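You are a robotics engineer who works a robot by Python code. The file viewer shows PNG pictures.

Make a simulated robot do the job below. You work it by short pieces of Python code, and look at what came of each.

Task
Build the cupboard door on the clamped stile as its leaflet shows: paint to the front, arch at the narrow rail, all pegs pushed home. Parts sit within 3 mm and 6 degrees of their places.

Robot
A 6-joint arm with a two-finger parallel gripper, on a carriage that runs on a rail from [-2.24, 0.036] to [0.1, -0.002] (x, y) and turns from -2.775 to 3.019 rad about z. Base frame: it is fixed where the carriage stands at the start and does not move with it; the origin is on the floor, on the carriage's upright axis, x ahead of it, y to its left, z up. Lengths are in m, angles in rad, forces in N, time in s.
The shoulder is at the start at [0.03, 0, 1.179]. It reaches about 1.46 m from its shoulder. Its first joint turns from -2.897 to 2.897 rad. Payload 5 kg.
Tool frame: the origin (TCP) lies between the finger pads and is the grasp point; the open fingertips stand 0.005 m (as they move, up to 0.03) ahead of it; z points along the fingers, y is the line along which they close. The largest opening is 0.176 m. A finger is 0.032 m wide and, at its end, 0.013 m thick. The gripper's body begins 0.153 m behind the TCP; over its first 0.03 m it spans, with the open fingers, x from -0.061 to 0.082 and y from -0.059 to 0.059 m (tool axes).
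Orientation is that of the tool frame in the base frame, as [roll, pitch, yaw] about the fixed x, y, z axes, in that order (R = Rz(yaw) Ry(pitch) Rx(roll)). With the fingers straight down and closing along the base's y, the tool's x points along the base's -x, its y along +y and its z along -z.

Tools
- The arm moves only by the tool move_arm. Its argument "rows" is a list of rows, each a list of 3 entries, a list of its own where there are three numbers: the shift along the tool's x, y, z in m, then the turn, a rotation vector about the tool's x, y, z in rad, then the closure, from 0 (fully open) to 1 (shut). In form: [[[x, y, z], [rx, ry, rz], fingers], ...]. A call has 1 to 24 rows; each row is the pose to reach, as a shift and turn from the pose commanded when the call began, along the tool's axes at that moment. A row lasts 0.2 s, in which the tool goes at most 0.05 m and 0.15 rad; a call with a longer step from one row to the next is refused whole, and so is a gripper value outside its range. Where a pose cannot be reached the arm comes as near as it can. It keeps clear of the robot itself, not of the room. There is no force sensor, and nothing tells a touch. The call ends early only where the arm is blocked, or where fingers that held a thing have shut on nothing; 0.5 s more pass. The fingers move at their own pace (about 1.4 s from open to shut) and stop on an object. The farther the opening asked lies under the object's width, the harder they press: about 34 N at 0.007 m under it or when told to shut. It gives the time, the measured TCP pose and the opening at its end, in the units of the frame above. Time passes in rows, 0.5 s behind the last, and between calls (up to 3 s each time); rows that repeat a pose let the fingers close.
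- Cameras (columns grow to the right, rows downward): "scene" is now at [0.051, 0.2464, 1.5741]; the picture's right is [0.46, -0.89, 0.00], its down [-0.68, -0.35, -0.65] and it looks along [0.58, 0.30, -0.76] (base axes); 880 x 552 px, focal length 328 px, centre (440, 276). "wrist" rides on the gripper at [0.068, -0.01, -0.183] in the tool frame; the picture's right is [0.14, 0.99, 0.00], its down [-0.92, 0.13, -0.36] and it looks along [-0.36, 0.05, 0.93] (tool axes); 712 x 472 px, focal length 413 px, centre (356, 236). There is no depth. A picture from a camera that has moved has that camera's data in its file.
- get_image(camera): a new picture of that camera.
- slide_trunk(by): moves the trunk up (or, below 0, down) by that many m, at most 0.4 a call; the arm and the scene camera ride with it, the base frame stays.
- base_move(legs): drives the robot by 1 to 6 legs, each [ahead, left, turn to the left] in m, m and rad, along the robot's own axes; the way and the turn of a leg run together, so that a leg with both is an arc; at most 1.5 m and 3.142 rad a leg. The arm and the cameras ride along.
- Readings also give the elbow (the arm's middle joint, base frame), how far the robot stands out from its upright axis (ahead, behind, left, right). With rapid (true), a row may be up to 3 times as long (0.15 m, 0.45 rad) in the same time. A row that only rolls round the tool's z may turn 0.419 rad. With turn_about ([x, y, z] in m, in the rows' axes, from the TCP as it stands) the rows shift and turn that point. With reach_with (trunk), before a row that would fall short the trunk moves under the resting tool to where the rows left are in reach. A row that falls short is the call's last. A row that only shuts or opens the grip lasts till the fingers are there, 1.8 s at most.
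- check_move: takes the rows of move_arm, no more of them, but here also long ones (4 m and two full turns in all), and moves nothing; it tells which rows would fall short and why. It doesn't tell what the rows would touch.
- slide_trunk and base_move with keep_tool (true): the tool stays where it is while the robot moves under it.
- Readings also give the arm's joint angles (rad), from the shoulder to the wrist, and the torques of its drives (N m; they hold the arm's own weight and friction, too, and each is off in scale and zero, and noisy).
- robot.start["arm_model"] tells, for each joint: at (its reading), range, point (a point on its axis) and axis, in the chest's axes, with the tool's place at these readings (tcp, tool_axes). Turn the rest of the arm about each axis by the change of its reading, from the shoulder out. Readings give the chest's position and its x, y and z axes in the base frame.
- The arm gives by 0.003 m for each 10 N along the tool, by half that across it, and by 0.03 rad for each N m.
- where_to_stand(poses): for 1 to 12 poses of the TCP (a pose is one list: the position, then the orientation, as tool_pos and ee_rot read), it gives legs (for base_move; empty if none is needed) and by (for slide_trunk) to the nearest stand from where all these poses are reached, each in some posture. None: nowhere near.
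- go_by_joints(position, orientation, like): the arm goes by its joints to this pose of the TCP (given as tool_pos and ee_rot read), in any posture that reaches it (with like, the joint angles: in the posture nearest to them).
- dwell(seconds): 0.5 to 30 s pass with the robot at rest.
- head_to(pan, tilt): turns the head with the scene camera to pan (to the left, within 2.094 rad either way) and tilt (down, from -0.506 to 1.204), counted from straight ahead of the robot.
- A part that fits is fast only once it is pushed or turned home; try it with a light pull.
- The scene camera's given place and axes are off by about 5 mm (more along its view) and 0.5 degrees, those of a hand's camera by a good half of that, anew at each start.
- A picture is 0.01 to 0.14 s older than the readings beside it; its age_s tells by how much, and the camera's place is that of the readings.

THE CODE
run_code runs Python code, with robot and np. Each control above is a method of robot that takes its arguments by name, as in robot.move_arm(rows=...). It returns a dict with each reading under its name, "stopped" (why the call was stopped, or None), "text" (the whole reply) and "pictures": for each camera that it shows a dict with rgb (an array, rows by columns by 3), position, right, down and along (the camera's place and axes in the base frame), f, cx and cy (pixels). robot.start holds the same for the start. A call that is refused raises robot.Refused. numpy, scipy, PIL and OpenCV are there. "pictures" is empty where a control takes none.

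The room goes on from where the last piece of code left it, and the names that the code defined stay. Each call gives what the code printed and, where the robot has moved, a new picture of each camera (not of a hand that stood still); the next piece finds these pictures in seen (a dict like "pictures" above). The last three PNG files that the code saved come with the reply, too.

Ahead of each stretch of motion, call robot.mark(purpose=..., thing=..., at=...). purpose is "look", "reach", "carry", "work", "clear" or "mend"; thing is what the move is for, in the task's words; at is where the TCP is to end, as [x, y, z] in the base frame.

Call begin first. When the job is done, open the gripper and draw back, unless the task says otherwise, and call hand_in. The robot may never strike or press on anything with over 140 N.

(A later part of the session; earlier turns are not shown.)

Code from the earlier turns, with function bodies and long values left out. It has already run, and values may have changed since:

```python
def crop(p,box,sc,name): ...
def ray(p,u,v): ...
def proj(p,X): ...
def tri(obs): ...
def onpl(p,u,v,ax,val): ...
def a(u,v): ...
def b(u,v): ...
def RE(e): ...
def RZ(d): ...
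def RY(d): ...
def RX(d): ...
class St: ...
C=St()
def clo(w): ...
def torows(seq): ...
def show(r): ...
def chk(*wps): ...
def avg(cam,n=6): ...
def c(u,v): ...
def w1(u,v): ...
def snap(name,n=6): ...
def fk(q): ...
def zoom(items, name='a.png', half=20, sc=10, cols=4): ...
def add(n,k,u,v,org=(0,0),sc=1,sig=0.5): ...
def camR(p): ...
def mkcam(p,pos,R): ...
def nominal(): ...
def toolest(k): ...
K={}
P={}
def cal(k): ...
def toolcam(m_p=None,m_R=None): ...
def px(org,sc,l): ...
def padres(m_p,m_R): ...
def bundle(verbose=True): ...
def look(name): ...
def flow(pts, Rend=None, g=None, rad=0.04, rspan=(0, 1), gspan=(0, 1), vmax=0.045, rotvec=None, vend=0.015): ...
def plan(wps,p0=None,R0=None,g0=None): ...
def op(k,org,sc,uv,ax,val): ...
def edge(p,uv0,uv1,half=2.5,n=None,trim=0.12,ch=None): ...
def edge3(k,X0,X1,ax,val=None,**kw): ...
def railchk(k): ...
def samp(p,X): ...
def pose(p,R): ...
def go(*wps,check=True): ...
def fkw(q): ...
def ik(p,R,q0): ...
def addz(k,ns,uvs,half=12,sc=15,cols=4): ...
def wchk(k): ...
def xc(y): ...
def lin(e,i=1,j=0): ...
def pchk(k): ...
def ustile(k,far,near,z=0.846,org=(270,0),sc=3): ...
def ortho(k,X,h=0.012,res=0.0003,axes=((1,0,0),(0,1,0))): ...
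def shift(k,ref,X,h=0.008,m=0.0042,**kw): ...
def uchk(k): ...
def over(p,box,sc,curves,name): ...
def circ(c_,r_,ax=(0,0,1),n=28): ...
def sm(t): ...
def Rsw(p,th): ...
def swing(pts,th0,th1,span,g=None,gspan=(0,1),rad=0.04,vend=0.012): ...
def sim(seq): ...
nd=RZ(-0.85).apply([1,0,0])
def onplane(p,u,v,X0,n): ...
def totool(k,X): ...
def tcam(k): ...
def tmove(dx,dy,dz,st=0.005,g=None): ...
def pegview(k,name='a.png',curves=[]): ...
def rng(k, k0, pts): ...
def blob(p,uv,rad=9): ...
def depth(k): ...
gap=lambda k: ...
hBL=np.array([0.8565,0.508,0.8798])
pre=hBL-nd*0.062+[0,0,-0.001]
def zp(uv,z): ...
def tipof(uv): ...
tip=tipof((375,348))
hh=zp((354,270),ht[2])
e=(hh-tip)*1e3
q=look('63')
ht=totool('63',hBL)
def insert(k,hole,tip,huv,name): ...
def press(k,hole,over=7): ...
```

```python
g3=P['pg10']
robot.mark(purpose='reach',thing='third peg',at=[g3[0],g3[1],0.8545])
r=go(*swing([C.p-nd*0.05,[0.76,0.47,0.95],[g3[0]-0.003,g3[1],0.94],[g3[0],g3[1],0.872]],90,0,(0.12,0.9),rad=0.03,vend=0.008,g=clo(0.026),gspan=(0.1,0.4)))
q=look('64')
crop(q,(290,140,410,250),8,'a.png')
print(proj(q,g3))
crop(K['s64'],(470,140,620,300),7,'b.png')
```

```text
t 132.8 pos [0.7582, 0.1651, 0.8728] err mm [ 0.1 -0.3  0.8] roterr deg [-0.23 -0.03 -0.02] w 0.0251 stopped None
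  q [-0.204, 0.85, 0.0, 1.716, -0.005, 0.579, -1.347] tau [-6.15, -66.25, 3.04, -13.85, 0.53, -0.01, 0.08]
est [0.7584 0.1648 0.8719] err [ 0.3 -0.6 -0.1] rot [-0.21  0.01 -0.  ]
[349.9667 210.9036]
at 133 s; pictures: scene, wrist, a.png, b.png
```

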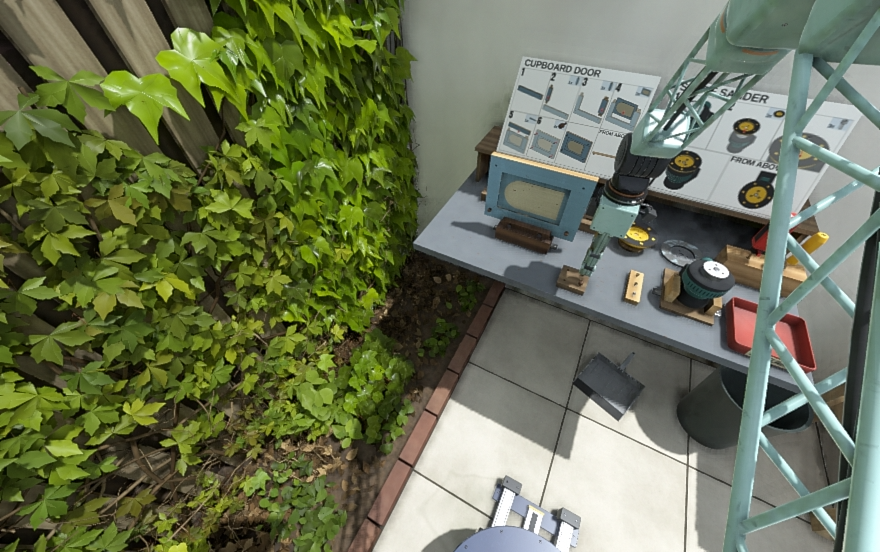

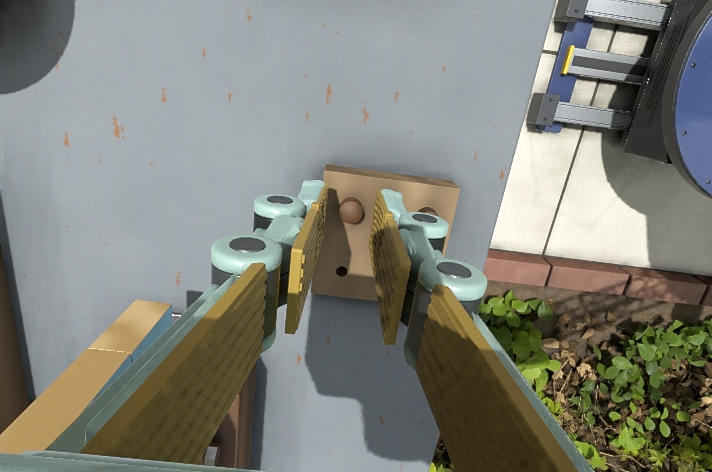

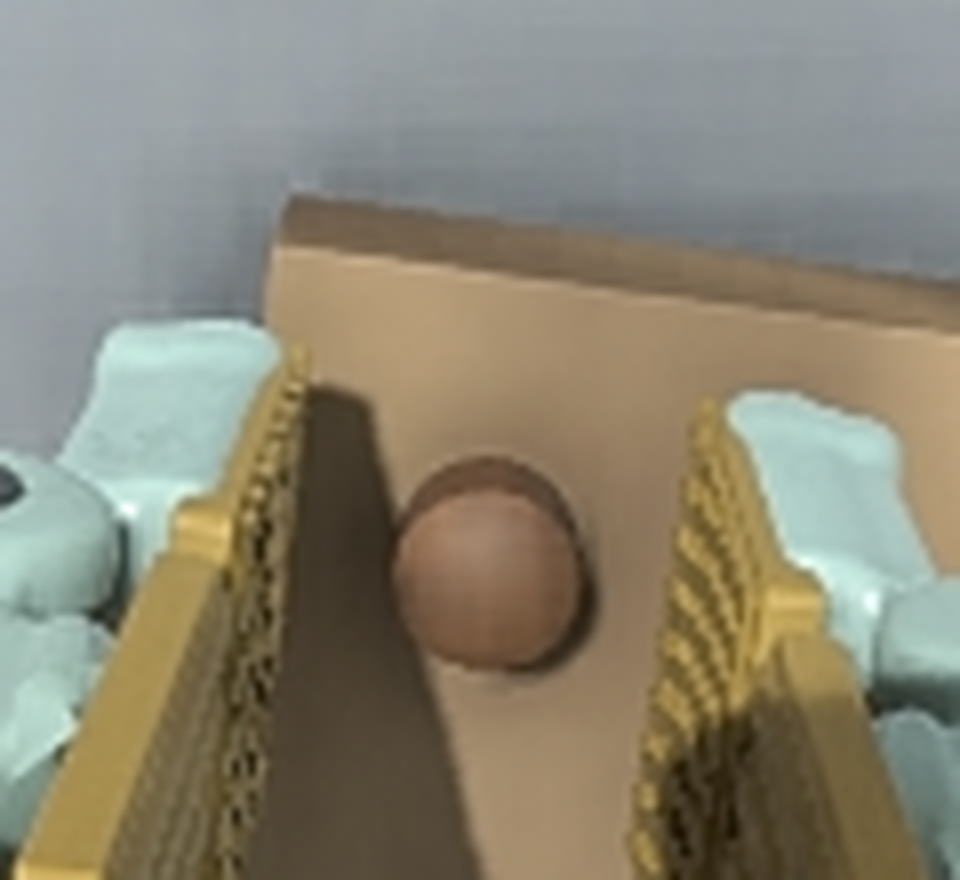

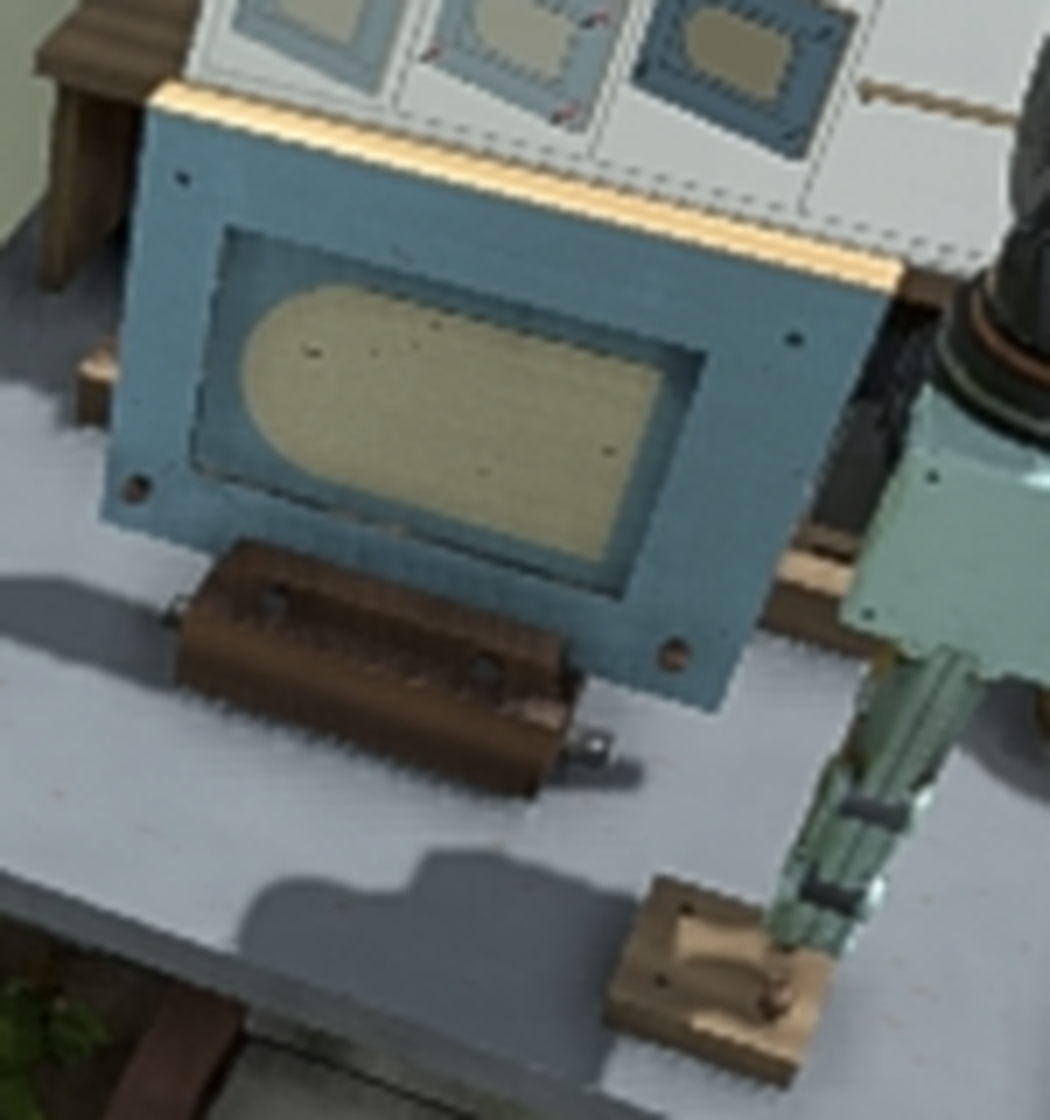

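```python
pt_=totool('64',op('64',(290,140),8,(487,580),2,0.8355));print(pt_)
r=go(tmove(pt_[0]*1e3,pt_[1]*600,pt_[2]*1e3-19.3,0.009,clo(0.022)),(None,None,1.0))
q=look('65');assert 0.0118<r['grip_width']<0.0138
hTR=np.array([0.8527,0.2526,1.0408])
robot.mark(purpose='carry',thing='third peg',at=(hTR-nd*0.028).tolist())
pre=hTR-nd*0.063+[0,0,-0.0005]
r=go(*swing([C.p+[0,0,0.09],pre+[-0.02,-0.01,-0.005],pre],0,90,(0.16,0.95)))
q=look('66')
ht=totool('66',hTR);print(ht)
pegview('66',curves=[circ(ht,.00325)])
```

```text
[-0.0015  0.0009  0.0364]
t 134.1 pos [0.7592, 0.1674, 0.8541] err mm [ 1.6  0.6 -0.8] roterr deg [-0.23  0.09 -0.02] w 0.013 stopped None
  q [-0.208, 0.871, 0.0, 1.714, -0.007, 0.559, -1.344] tau [-5.91, -66.13, 3.01, -13.99, 0.41, -0.01, -0.01]
est [0.7592 0.1676 0.8537] err [ 1.6  0.7 -1.3] rot [-0.22  0.05  0.02]
t 138.0 pos [0.7891, 0.2543, 1.0405] err mm [-0.6  0.8  0.2] roterr deg [-0.12 -0.04 -0.36] w 0.013 stopped None
  q [-0.485, 0.963, 0.0, 2.278, 0.506, -1.658, -1.524] tau [-6.13, -60.69, 3.01, -3.86, 0.95, -3.38, -0.13]
est [0.7894 0.254  1.0407] err [-0.3  0.4  0.4] rot [-0.08 -0.02 -0.29]
[ 0.0001 -0.0001  0.0633]
at 138 s; pictures: scene, wrist, a.png
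```

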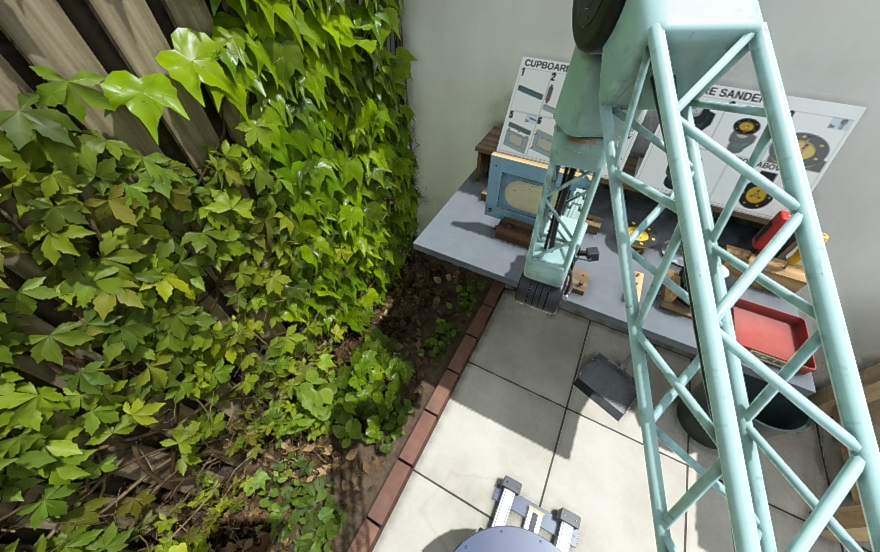

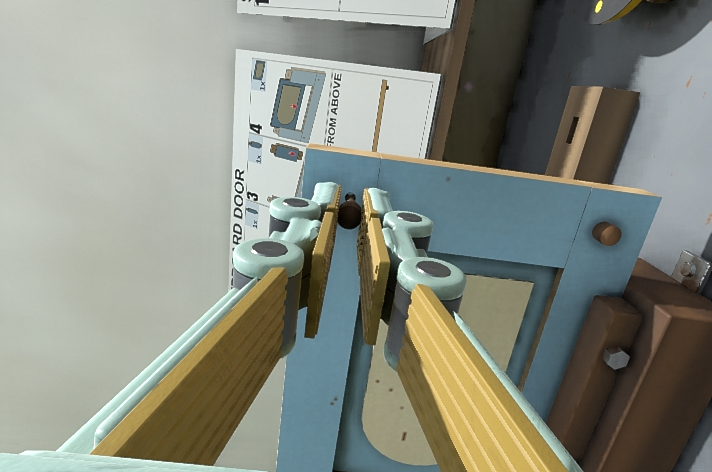

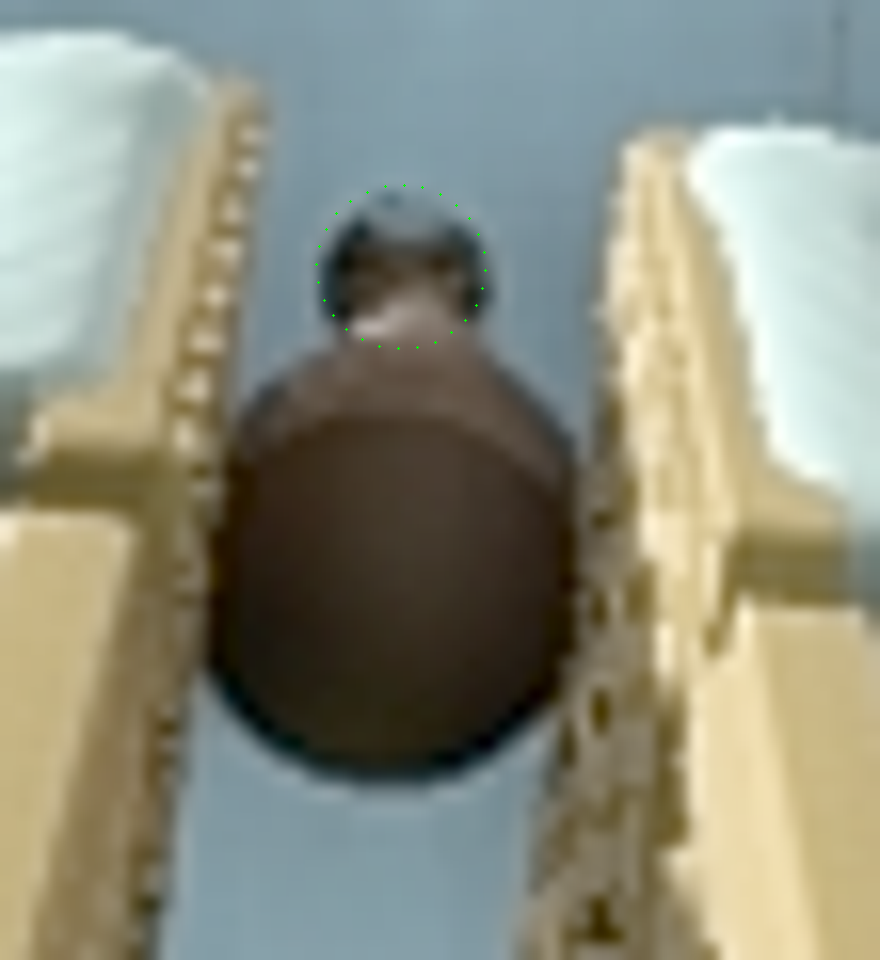

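```python
tip=tipof((410,293));hh=zp((406,272),ht[2]);print(tip,hh,zp((392,600),0.0184))
e=(hh-tip)*1e3
r=go(tmove(e[0],e[1],(ht[2]-0.0525)*1e3))
q=look('67');ht=totool('67',hTR)
pegview('67',curves=[circ([tip[0],tip[1],ht[2]],.00325)])
```

```text
[ 0.0015 -0.      0.0475] [-0.0001  0.0001  0.0633] [ 0.0014 -0.      0.0184]
t 138.8 pos [0.801, 0.2557, 1.0415] err mm [0.4 0.7 1.4] roterr deg [-0.11  0.07 -0.36] w 0.013 stopped None
  q [-0.476, 0.962, 0.0, 2.257, 0.497, -1.635, -1.536] tau [-4.88, -60.77, 2.46, -3.69, 0.69, -3.58, -0.05]
est [0.8007 0.2553 1.0412] err [0.1 0.4 1.1] rot [-0.08  0.09 -0.3 ]
at 139 s; pictures: scene, wrist, a.png
```

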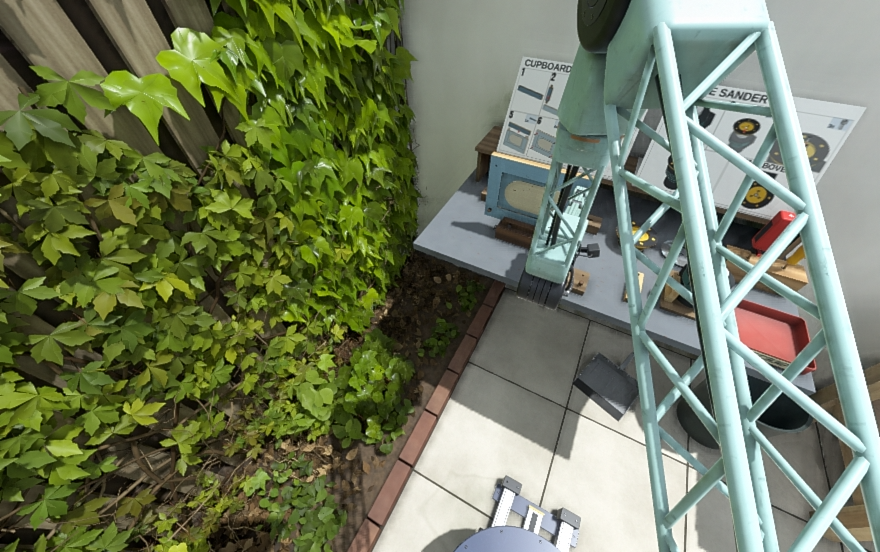

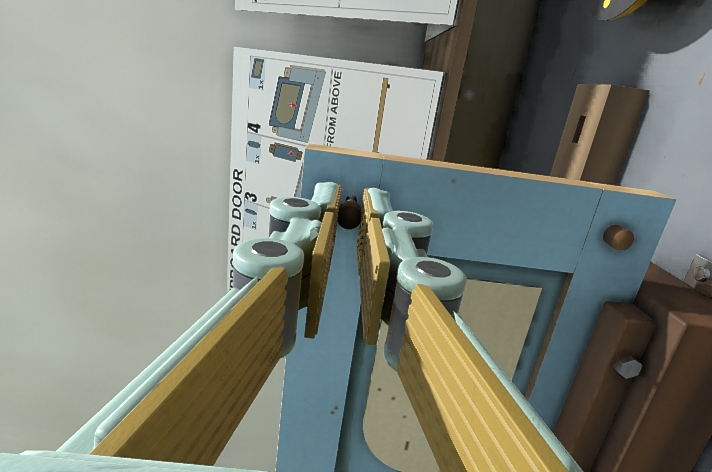

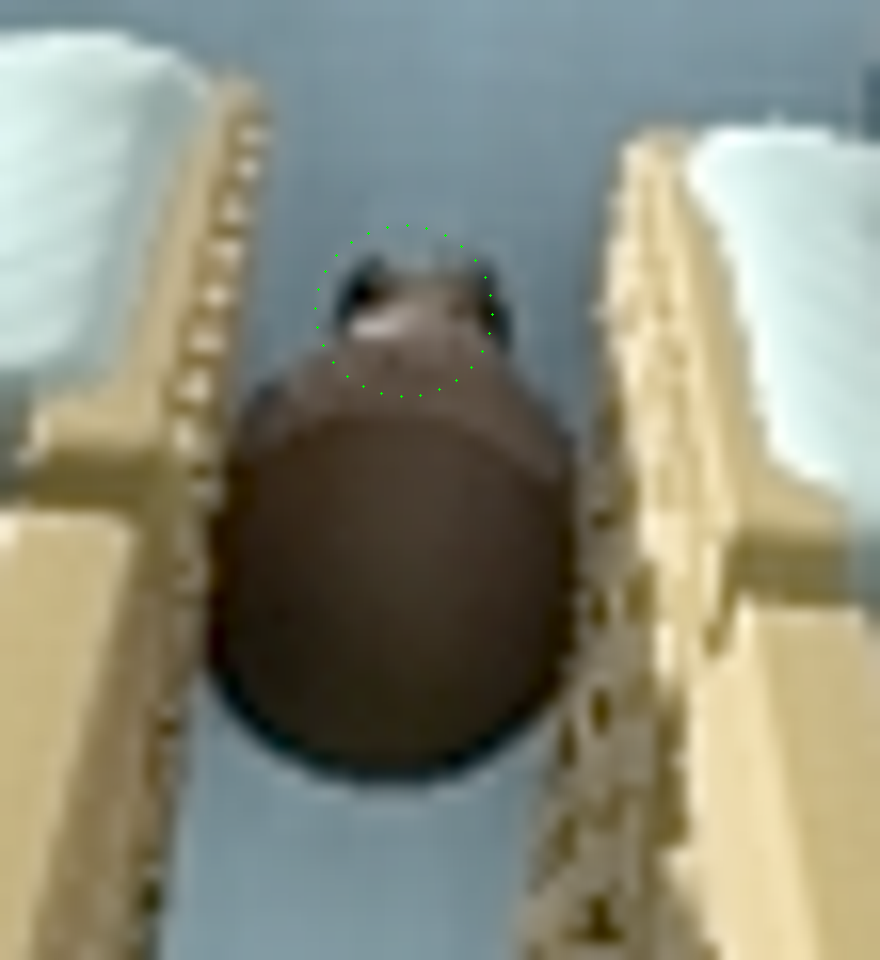

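```python
def insert(k,hole,tip,head,huv,name):
    z=totool(k,hole)[2];e=(zp(huv,z)-tip)*1e3;print('corr',e[:2],'range',z)
    robot.mark(purpose='work',thing=name,at=(hole-nd*0.028).tolist())
    x0=K[k]['tp'][0]-C.p[0];d=(tip-head)*400
    r=go(tmove(e[0],e[1],1.5),tmove(e[0],e[1],(z-0.041)*1e3,0.003))
    if r['tool_pos'][0]-C.p[0]-x0<-0.0025:print('blocked');return False
    r=go(tmove(d[0],d[1],15.5,0.003),tmove(d[0],d[1],13,0.004))
    look(k+'in');z2=totool(k+'in',hole)[2];print('range in',z2)
    return z2<0.0302
if insert('67',hTR,tip,zp((392,600),0.0184),(424,322),'third peg'):
    press('67',hTR,6.5);pegview('67op')
```

```text
corr [-0.2911  0.7757] range 0.05207449301667625
t 140.1 pos [0.8137, 0.2549, 1.0405] err mm [ 2.  -0.2  1.1] roterr deg [-0.11  0.07 -0.36] w 0.0129 stopped None
  q [-0.468, 0.963, 0.0, 2.234, 0.487, -1.62, -1.546] tau [-5.78, -60.28, 2.73, -3.64, 0.5, -2.77, 0.06]
t 141.8 pos [0.8246, 0.2546, 1.0414] err mm [-0.1 -0.2  2. ] roterr deg [-0.12 -0.04 -0.25] w 0.0129 stopped None
  q [-0.457, 0.965, 0.0, 2.21, 0.473, -1.6, -1.557] tau [-6.34, -59.82, 3.09, -3.94, 0.65, -2.41, 0.08]
est [0.8246 0.2545 1.0405] err [-0.  -0.4  1.1] rot [-0.1  -0.03 -0.21]
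range in 0.02810423761253124
t 142.6 pos [0.8266, 0.2558, 1.0399] err mm [1.9 1.  0.5] roterr deg [-0.12 -0.04 -0.25] w 0.0214 stopped None
  q [-0.457, 0.969, 0.0, 2.208, 0.473, -1.602, -1.555] tau [-5.78, -63.04, 2.72, -4.33, 0.7, -3.2, -0.01]
est [0.8259 0.2557 1.0391] err [ 1.2  0.8 -0.2] rot [-0.06 -0.01 -0.18]
t 144.1 pos [0.8117, 0.2553, 1.0398] err mm [1.  0.2 0.4] roterr deg [ 0.    0.07 -0.25] w 0.0 stopped None
  q [-0.468, 0.965, 0.0, 2.236, 0.485, -1.621, -1.545] tau [-5.06, -62.14, 2.96, -3.27, 0.71, -3.48, 0.13]
t 145.2 pos [0.82, 0.2557, 1.04] err mm [-2.2  0.8  0.6] roterr deg [-0.12 -0.1  -0.25] w 0.0 stopped None
  q [-0.461, 0.965, 0.0, 2.218, 0.478, -1.609, -1.552] tau [-4.47, -59.97, 2.81, -6.12, 0.7, -2.75, 0.02]
est [0.8197 0.2557 1.0401] err [-2.5  0.8  0.7] rot [-0.1  -0.09 -0.2 ]
range pressed 0.03306132679739759 (first peg: 0.0372)
at 145 s; pictures: scene, wrist, a.png
```

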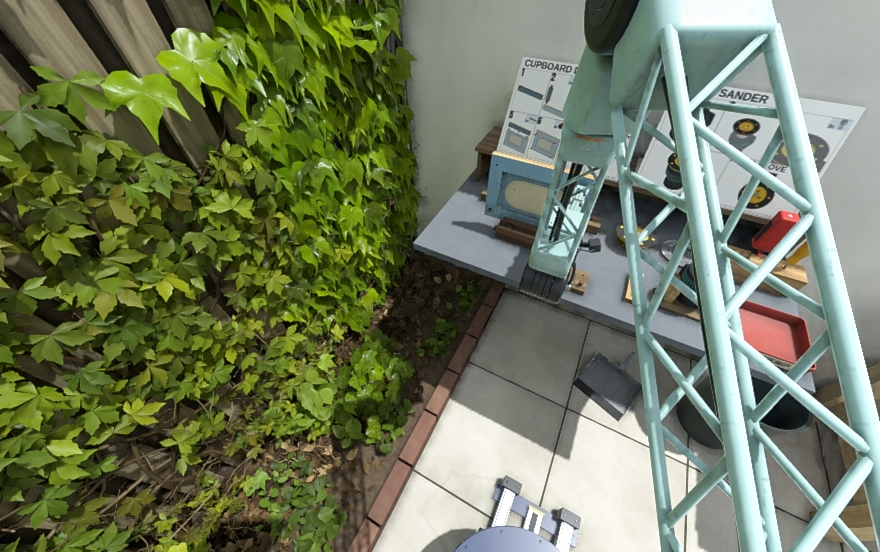

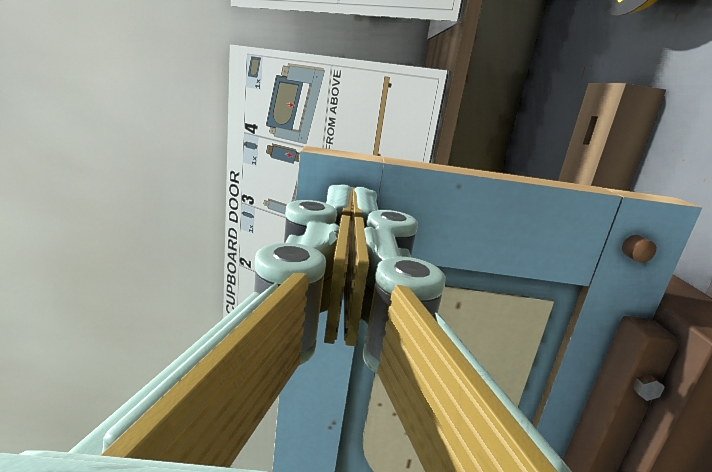

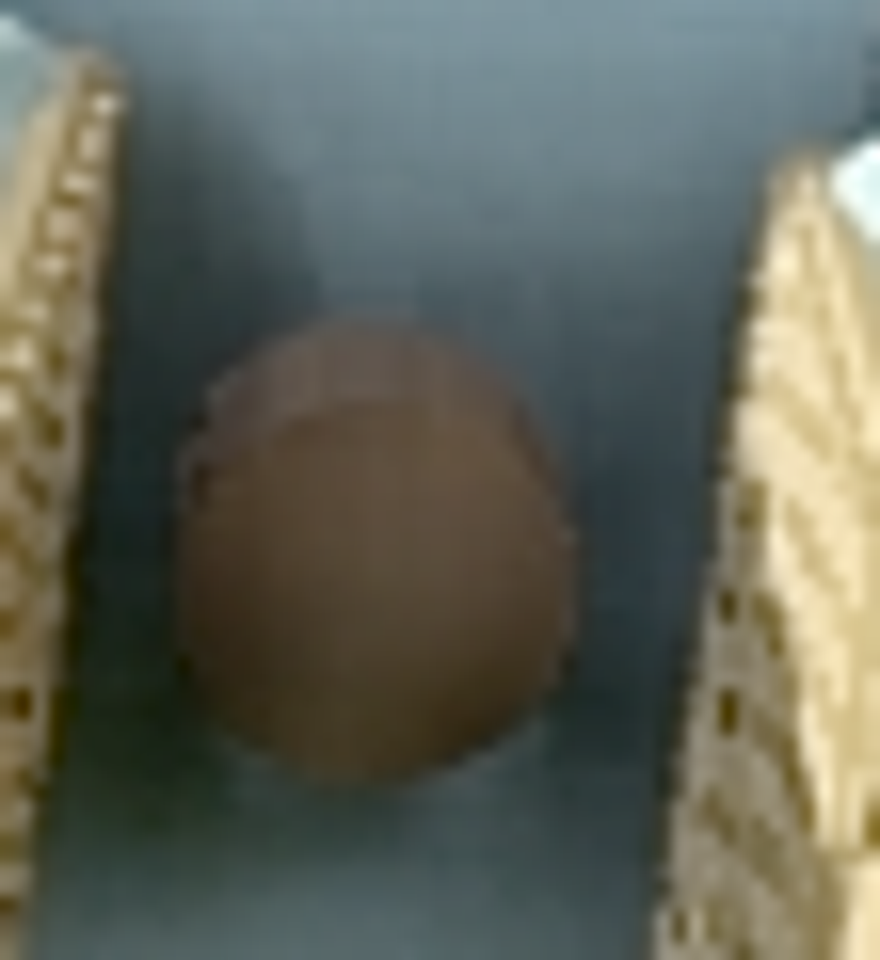

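```python
robot.mark(purpose='clear',thing='third peg',at=(C.p-nd*0.033).tolist())
r=go(tmove(0,0,-9,0.004),tmove(0,0,-33,0.012))
q=look('68')
zoom([(K[k],u,v,k) for k in('66','67pr','68') for u,v in({'67pr':[(302,153),(384,163),(622,197),(638,248)]}.get(k,[(307,149),(380,158),(591,187),(607,233)]))],half=20,sc=9)
for k in('s64','s66','s67pr','s68'):
    m=lambda *a_,**kw:np.median(edge3(k,*a_,2,ch=(-1,0,1),half=1.5,**kw),0)
    print(k,[round((m([xc(y)-.01,y-.025,1.0705],[xc(y)-.01,y+.025,1.0705])[0]-xc(y)+.01)*1e3,1) for y in(.5,.44,.39)])
```

```text
t 146.6 pos [0.7879, 0.2546, 1.0382] err mm [-1.3 -0.8 -1.2] roterr deg [-0.17  0.3  -0.02] w 0.0 stopped None
  q [-0.485, 0.963, 0.0, 2.281, 0.503, -1.658, -1.522] tau [-6.32, -59.75, 1.82, -4.78, 0.73, -3.42, -0.03]
est [0.788  0.2551 1.0383] err [-1.2 -0.3 -1.1] rot [-0.11  0.24 -0.07]
s64 [np.float64(-2.3), np.float64(-1.9), np.float64(-1.2)]
s66 [np.float64(-2.0), np.float64(-1.3), np.float64(-0.7)]
s67pr [np.float64(3.2), np.float64(3.8), np.float64(4.1)]
s68 [np.float64(-2.0), np.float64(-1.3), np.float64(-1.2)]
at 147 s; pictures: scene, wrist, a.png
```

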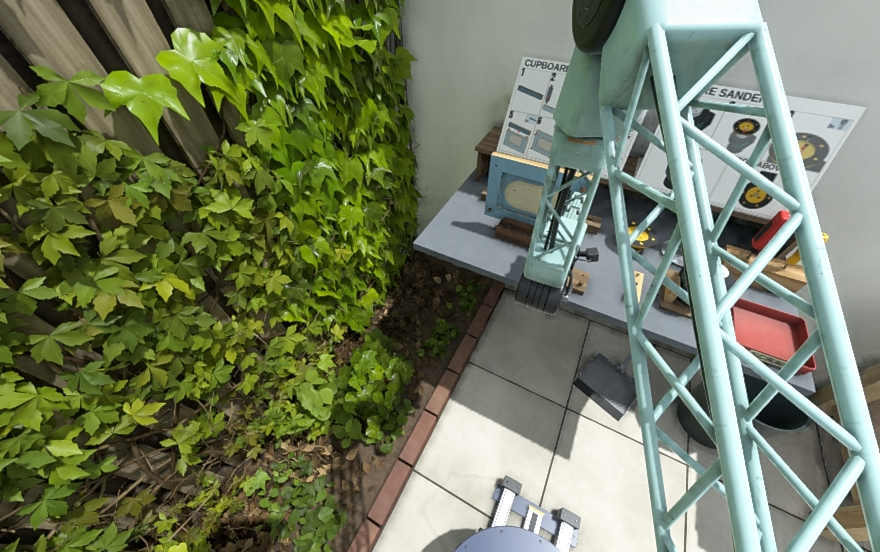

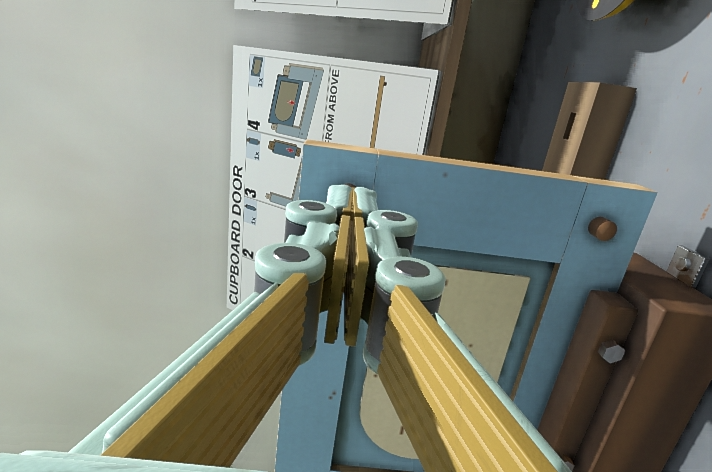

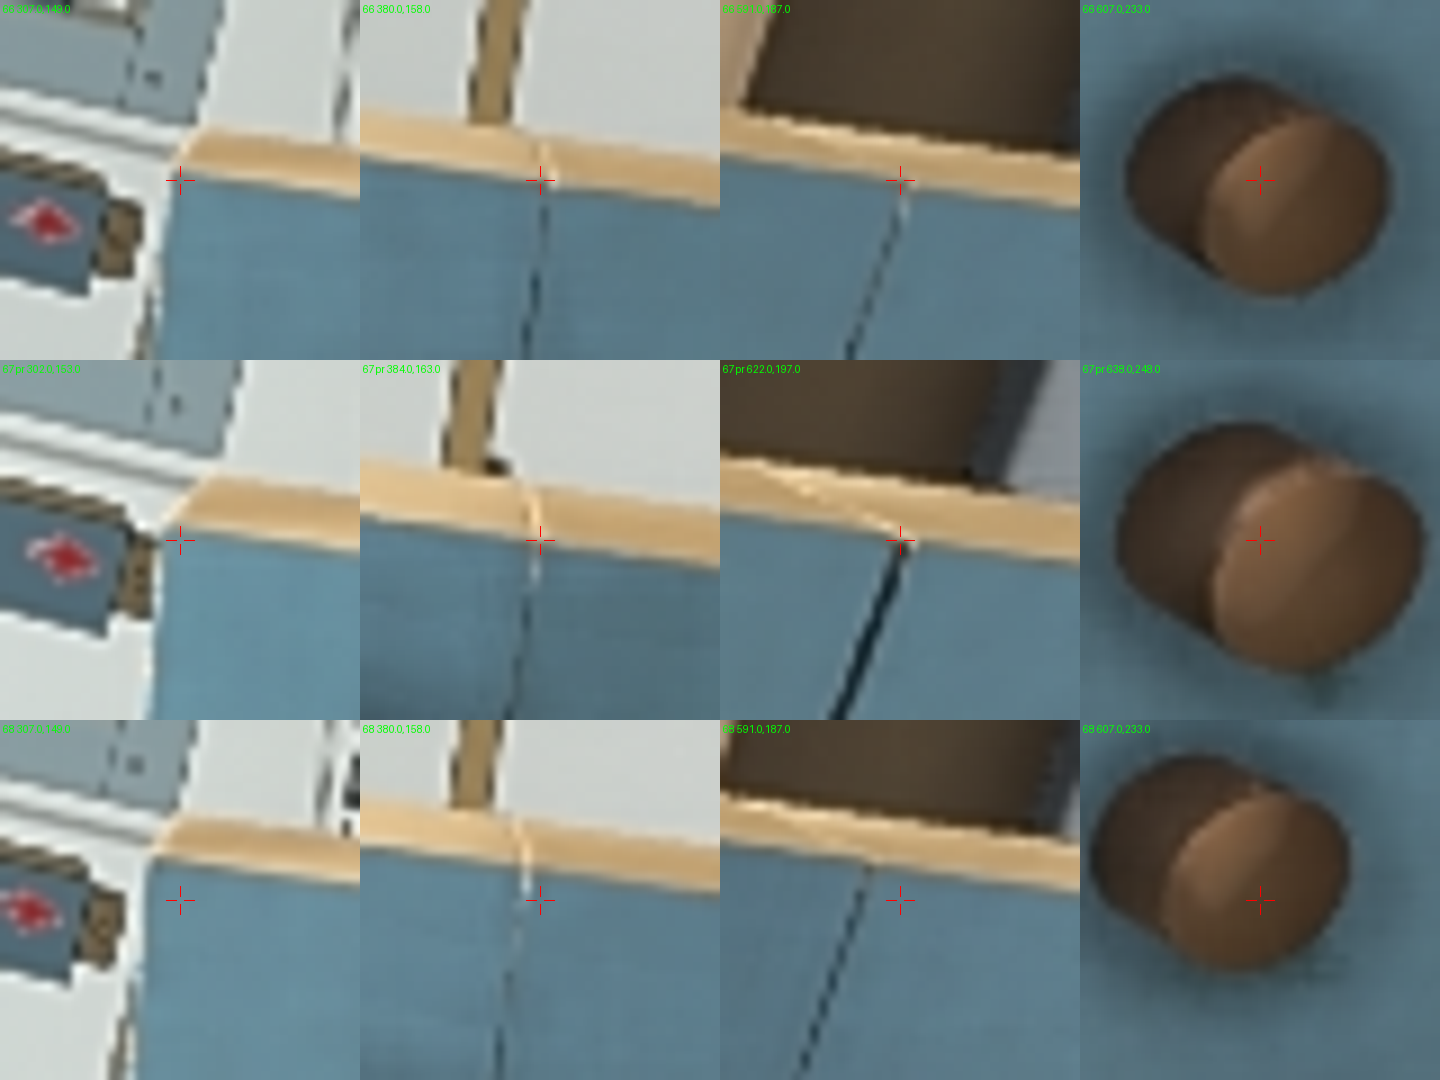

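```python
g4=P['pg00']
robot.mark(purpose='reach',thing='fourth peg',at=[g4[0],g4[1],0.8545])
r=go(*swing([[g4[0],g4[1],0.95],[g4[0],g4[1],0.872]],90,0,(0.0,0.85),rad=0.05,vend=0.008,g=clo(0.026),gspan=(0.0,0.4)))
q=look('69')
crop(q,(290,140,410,250),8,'a.png')
print(proj(q,g4))
crop(K['s69'],(470,140,620,300),7,'b.png')
```

```text
t 150.4 pos [0.7136, 0.1671, 0.8718] err mm [-0.3  0.9 -0.2] roterr deg [-0.06 -0.03  0.04] w 0.0259 stopped None
  q [-0.218, 0.81, 0.0, 1.827, -0.005, 0.504, -1.335] tau [-6.83, -62.44, 3.26, -13.03, 0.54, 0.21, 0.28]
est [0.7136 0.1669 0.8719] err [-0.3  0.7 -0.1] rot [-0.07 -0.04  0.05]
[349.2905 208.4492]
at 150 s; pictures: scene, wrist, a.png, b.png
```

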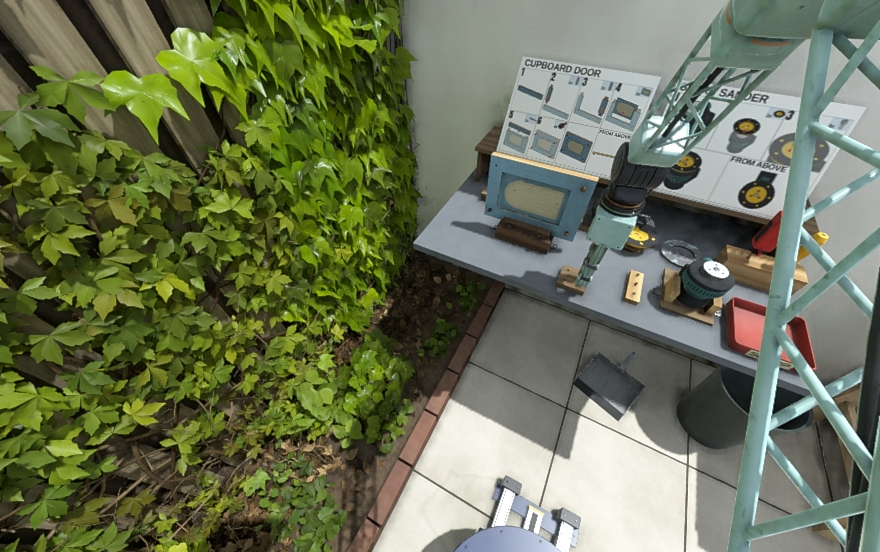

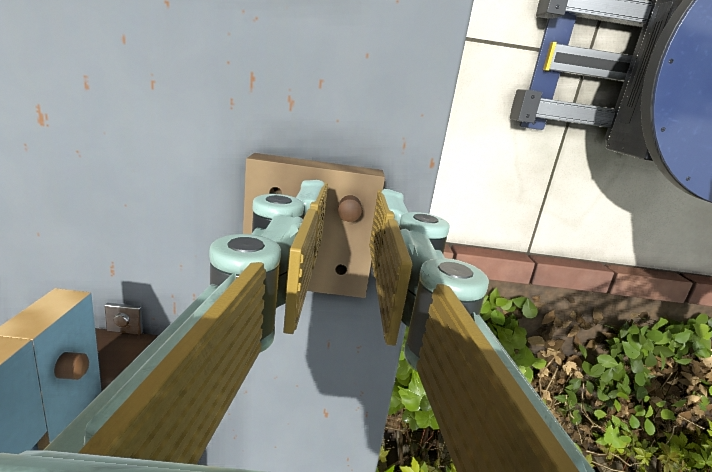

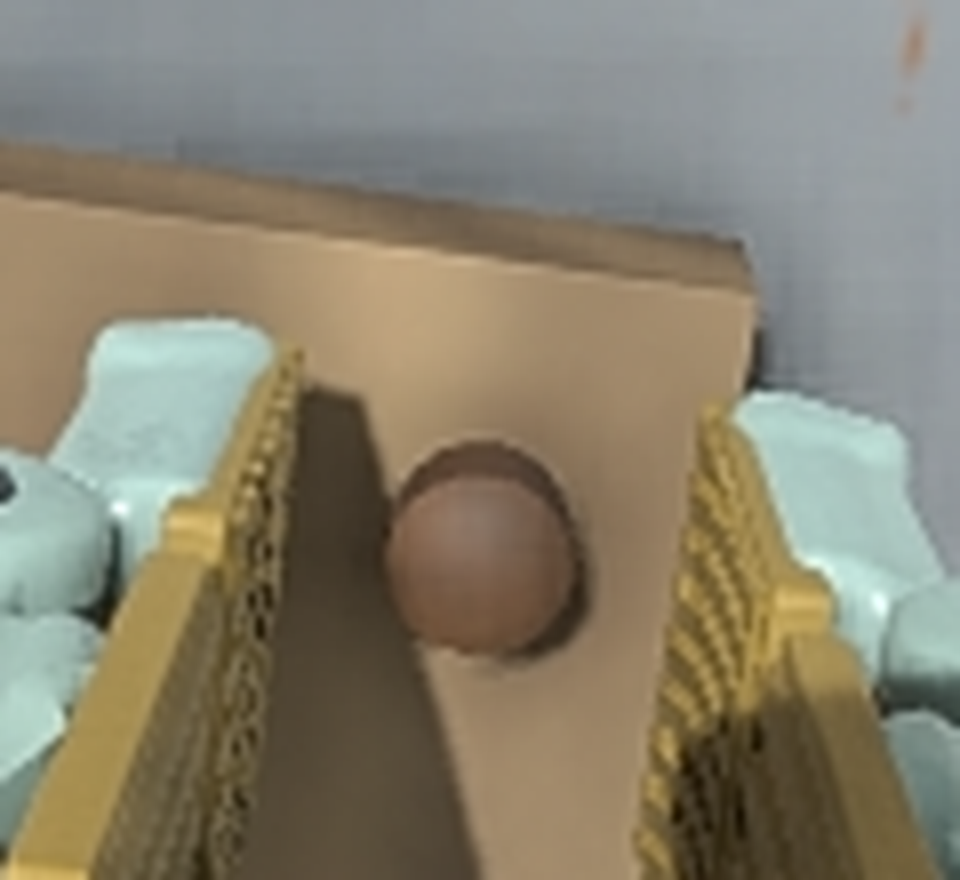

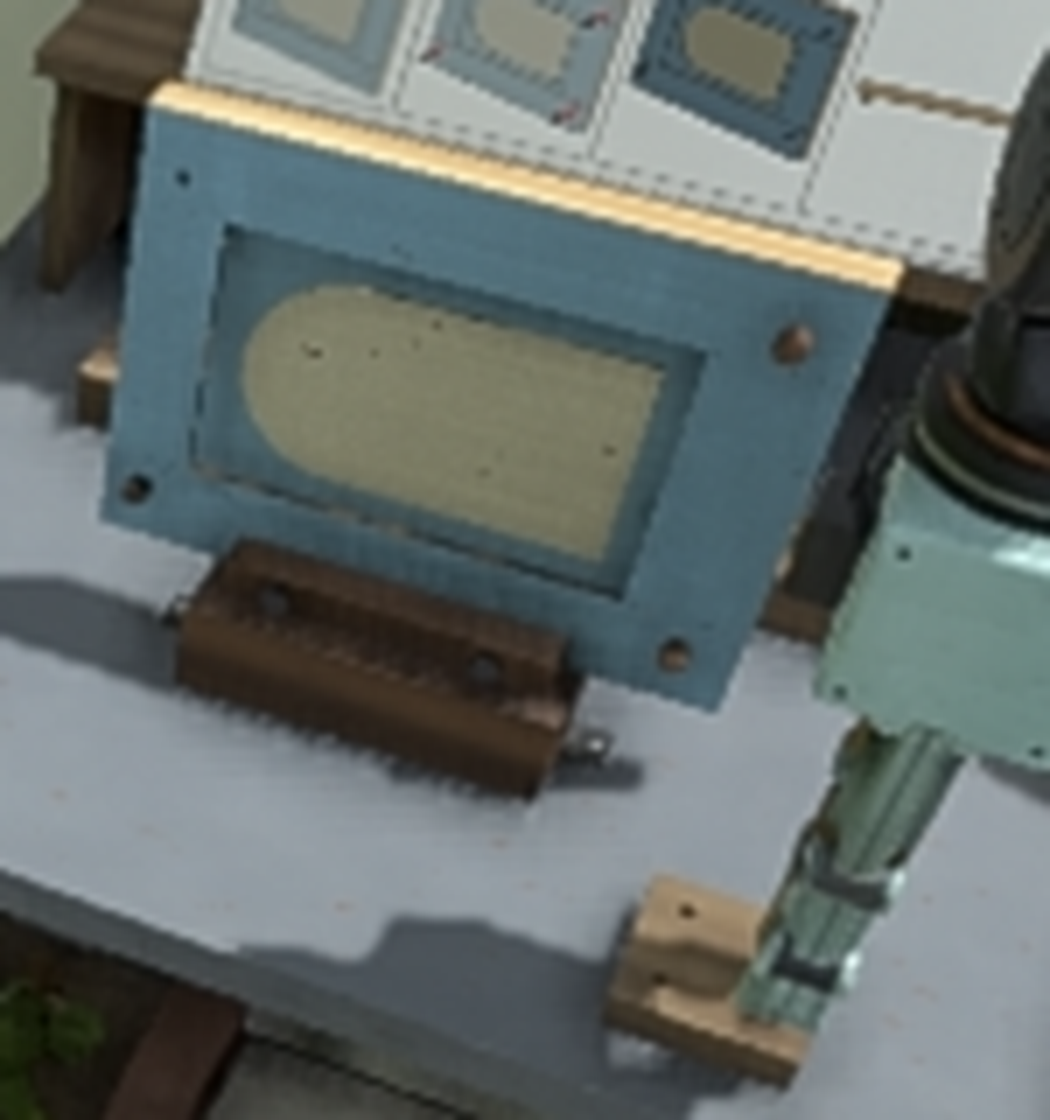

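```python
pt_=totool('69',op('69',(290,140),8,(480,565),2,0.8355));print(pt_)
r=go(tmove(pt_[0]*1e3,pt_[1]*600,pt_[2]*1e3-19.3,0.009,clo(0.022)),(None,None,1.0))
q=look('70');assert 0.0118<r['grip_width']<0.0138
hTL=np.array([0.8565,0.5074,1.0408])
robot.mark(purpose='carry',thing='fourth peg',at=(hTL-nd*0.028).tolist())
pre=hTL-nd*0.063+[0,0,-0.0005]
r=go(*swing([C.p+[0,0,0.09],pre+[-0.025,-0.01,-0.005],pre],0,90,(0.1,0.95)))
q=look('71')
ht=totool('71',hTL);print(ht)
pegview('71',curves=[circ(ht,.00325)])
q=K['69'];u,v=proj(q,P['hR']);u,v=int(u),int(v)
over(q,(u-45,v-85,u+45,v+25),10,[circ(P['hR']-nd*d_,.0065,nd) for d_ in(0,0.009)]+[circ(P[n],.0003,n=8) for n in('sFR','sFRb')],'b.png')
```

```text
[-0.0004  0.0003  0.0364]
t 151.8 pos [0.7135, 0.1639, 0.8548] err mm [-0.3 -2.8 -0.1] roterr deg [-0.06 -0.03  0.04] w 0.0127 stopped None
  q [-0.218, 0.831, 0.0, 1.831, -0.005, 0.48, -1.335] tau [-6.32, -63.82, 3.24, -11.69, 0.55, -0.01, 0.04]
est [0.7138 0.1653 0.8551] err [-0.  -1.3  0.2] rot [-0.07 -0.02  0.02]
t 156.0 pos [0.7935, 0.5093, 1.0419] err mm [-0.   1.   1.6] roterr deg [0.17 0.18 0.21] w 0.0127 stopped None
  q [-0.801, 0.998, 0.0, 1.932, 0.824, -1.422, -1.724] tau [-5.69, -67.11, 2.04, -9.38, 0.15, -3.31, -0.01]
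est [0.7935 0.5087 1.041 ] err [0.  0.4 0.7] rot [0.11 0.14 0.2 ]
[0.0006 0.0001 0.063 ]
at 156 s; pictures: scene, wrist, a.png, b.png
```

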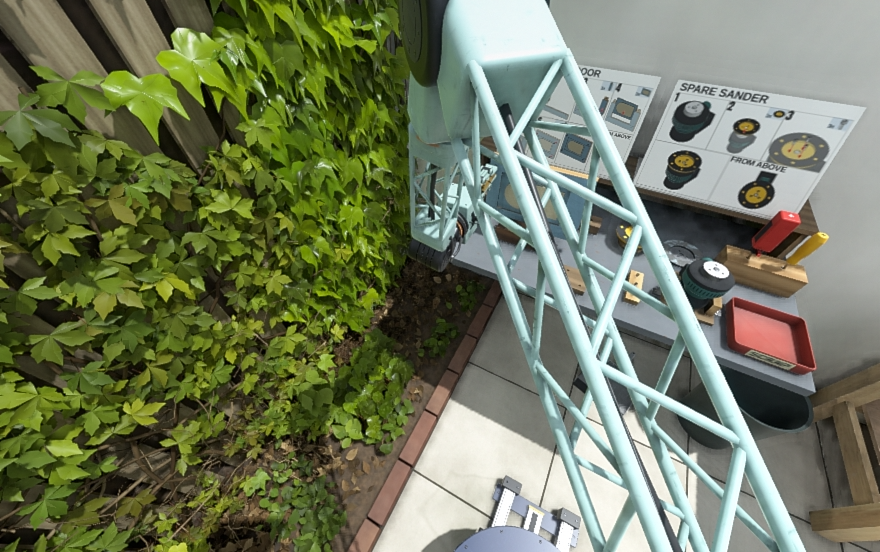

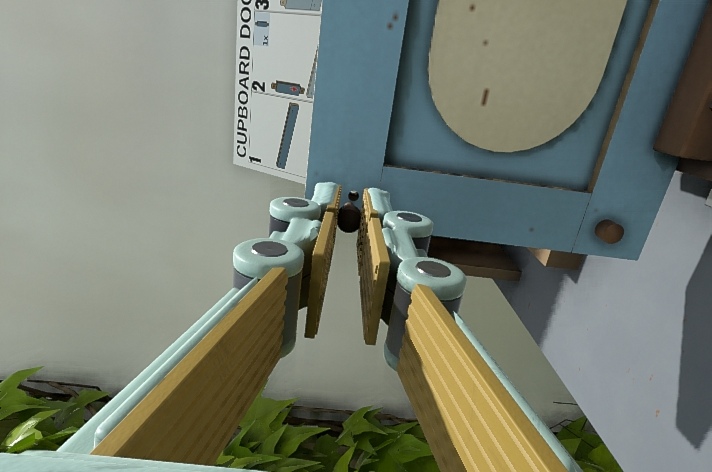

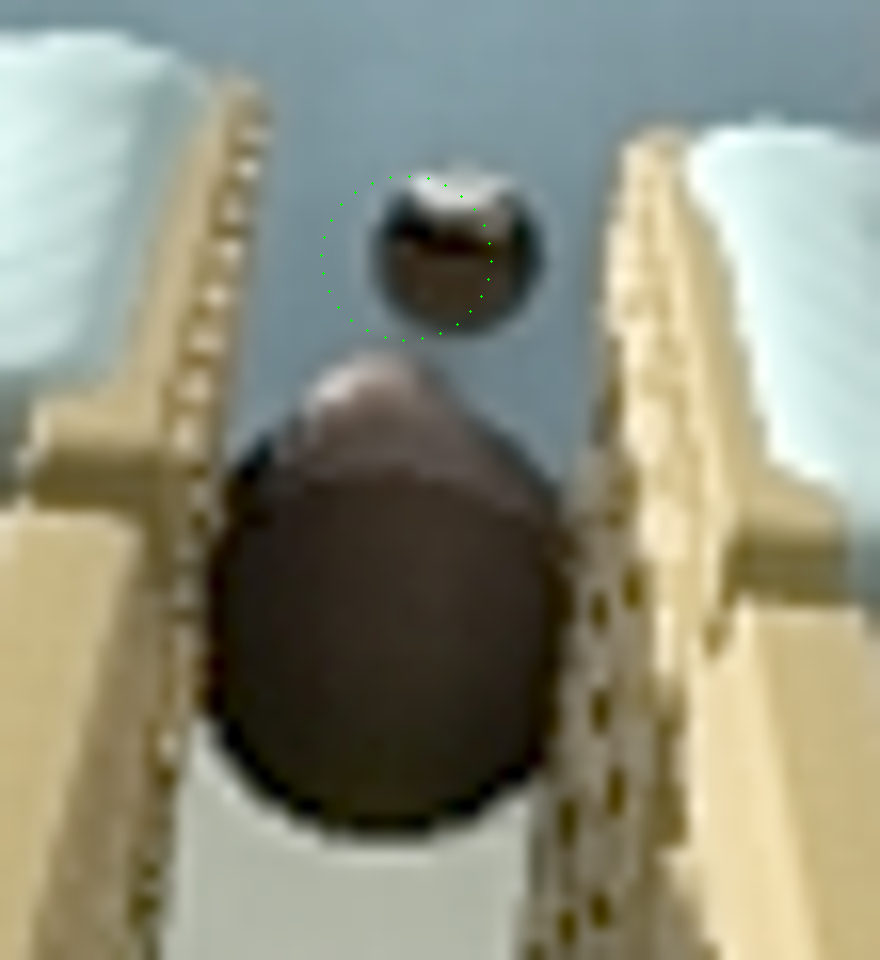

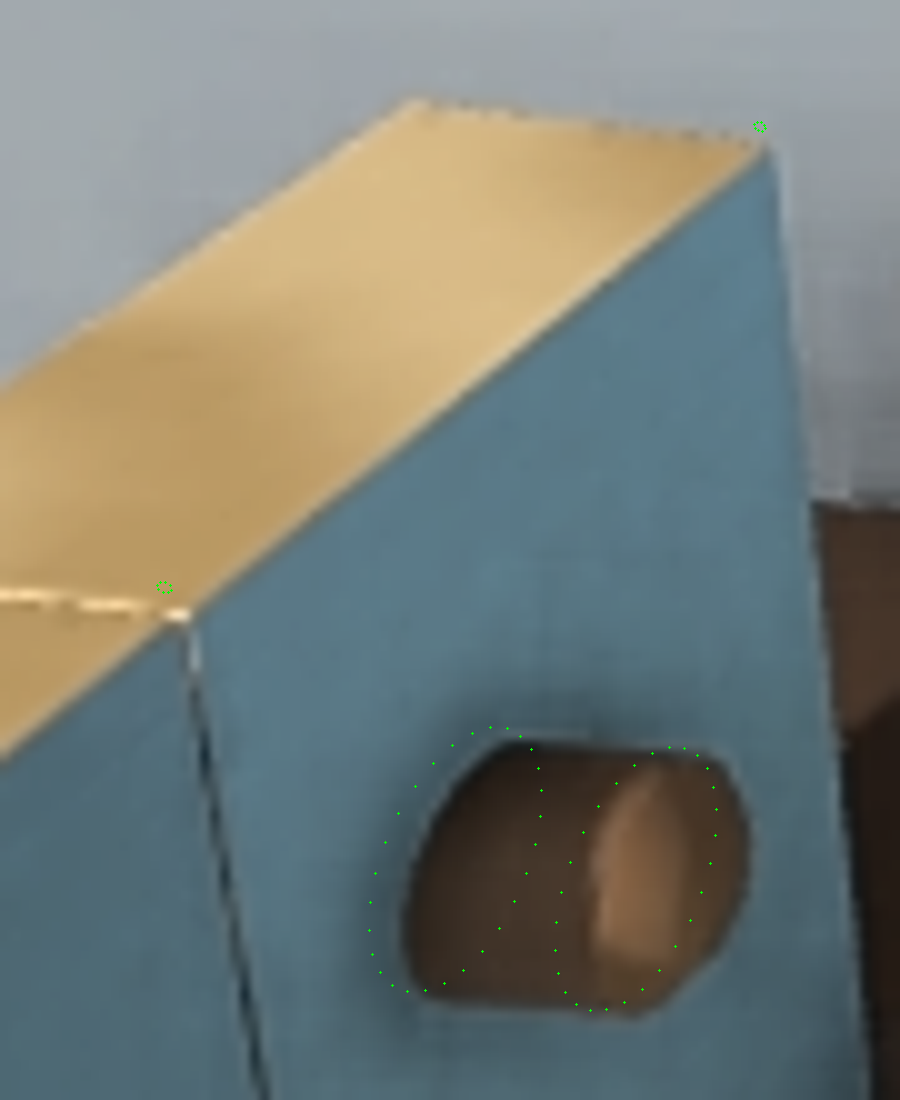

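```python
robot.mark(purpose='carry',thing='fourth peg',at=list(map(float,hTL-nd*0.0525)))
tip=tipof((376,352)); head=zp((386,658),0.0184); e=(zp((459,252),ht[2])-tip)*1e3
print(tip,head,e,ht)
go(tmove(e[0],e[1],(ht[2]-0.0525)*1e3)); look('72'); ht=totool('72',hTL); print(ht)
pegview('72',curves=[circ([tip[0],tip[1],ht[2]],.00325)])
```

```text
[-0.0008 -0.001   0.0475] [-0.0005  0.      0.0184] [ 1.9346  2.9964 15.4641] [0.0006 0.0001 0.063 ]
t 157.1 pos [0.8049, 0.5049, 1.0391] err mm [ 1.  -1.3  1.8] roterr deg [0.06 0.24 0.15] w 0.0127 stopped None
  q [-0.787, 1.007, 0.0, 1.915, 0.813, -1.415, -1.73] tau [-6.9, -67.09, 2.91, -9.37, -0.01, -3.32, -0.05]
est [0.805  0.5054 1.0382] err [ 1.1 -0.8  0.9] rot [0.05 0.23 0.09]
[-0.0027 -0.0028  0.0515]
at 157 s; pictures: scene, wrist, a.png
```

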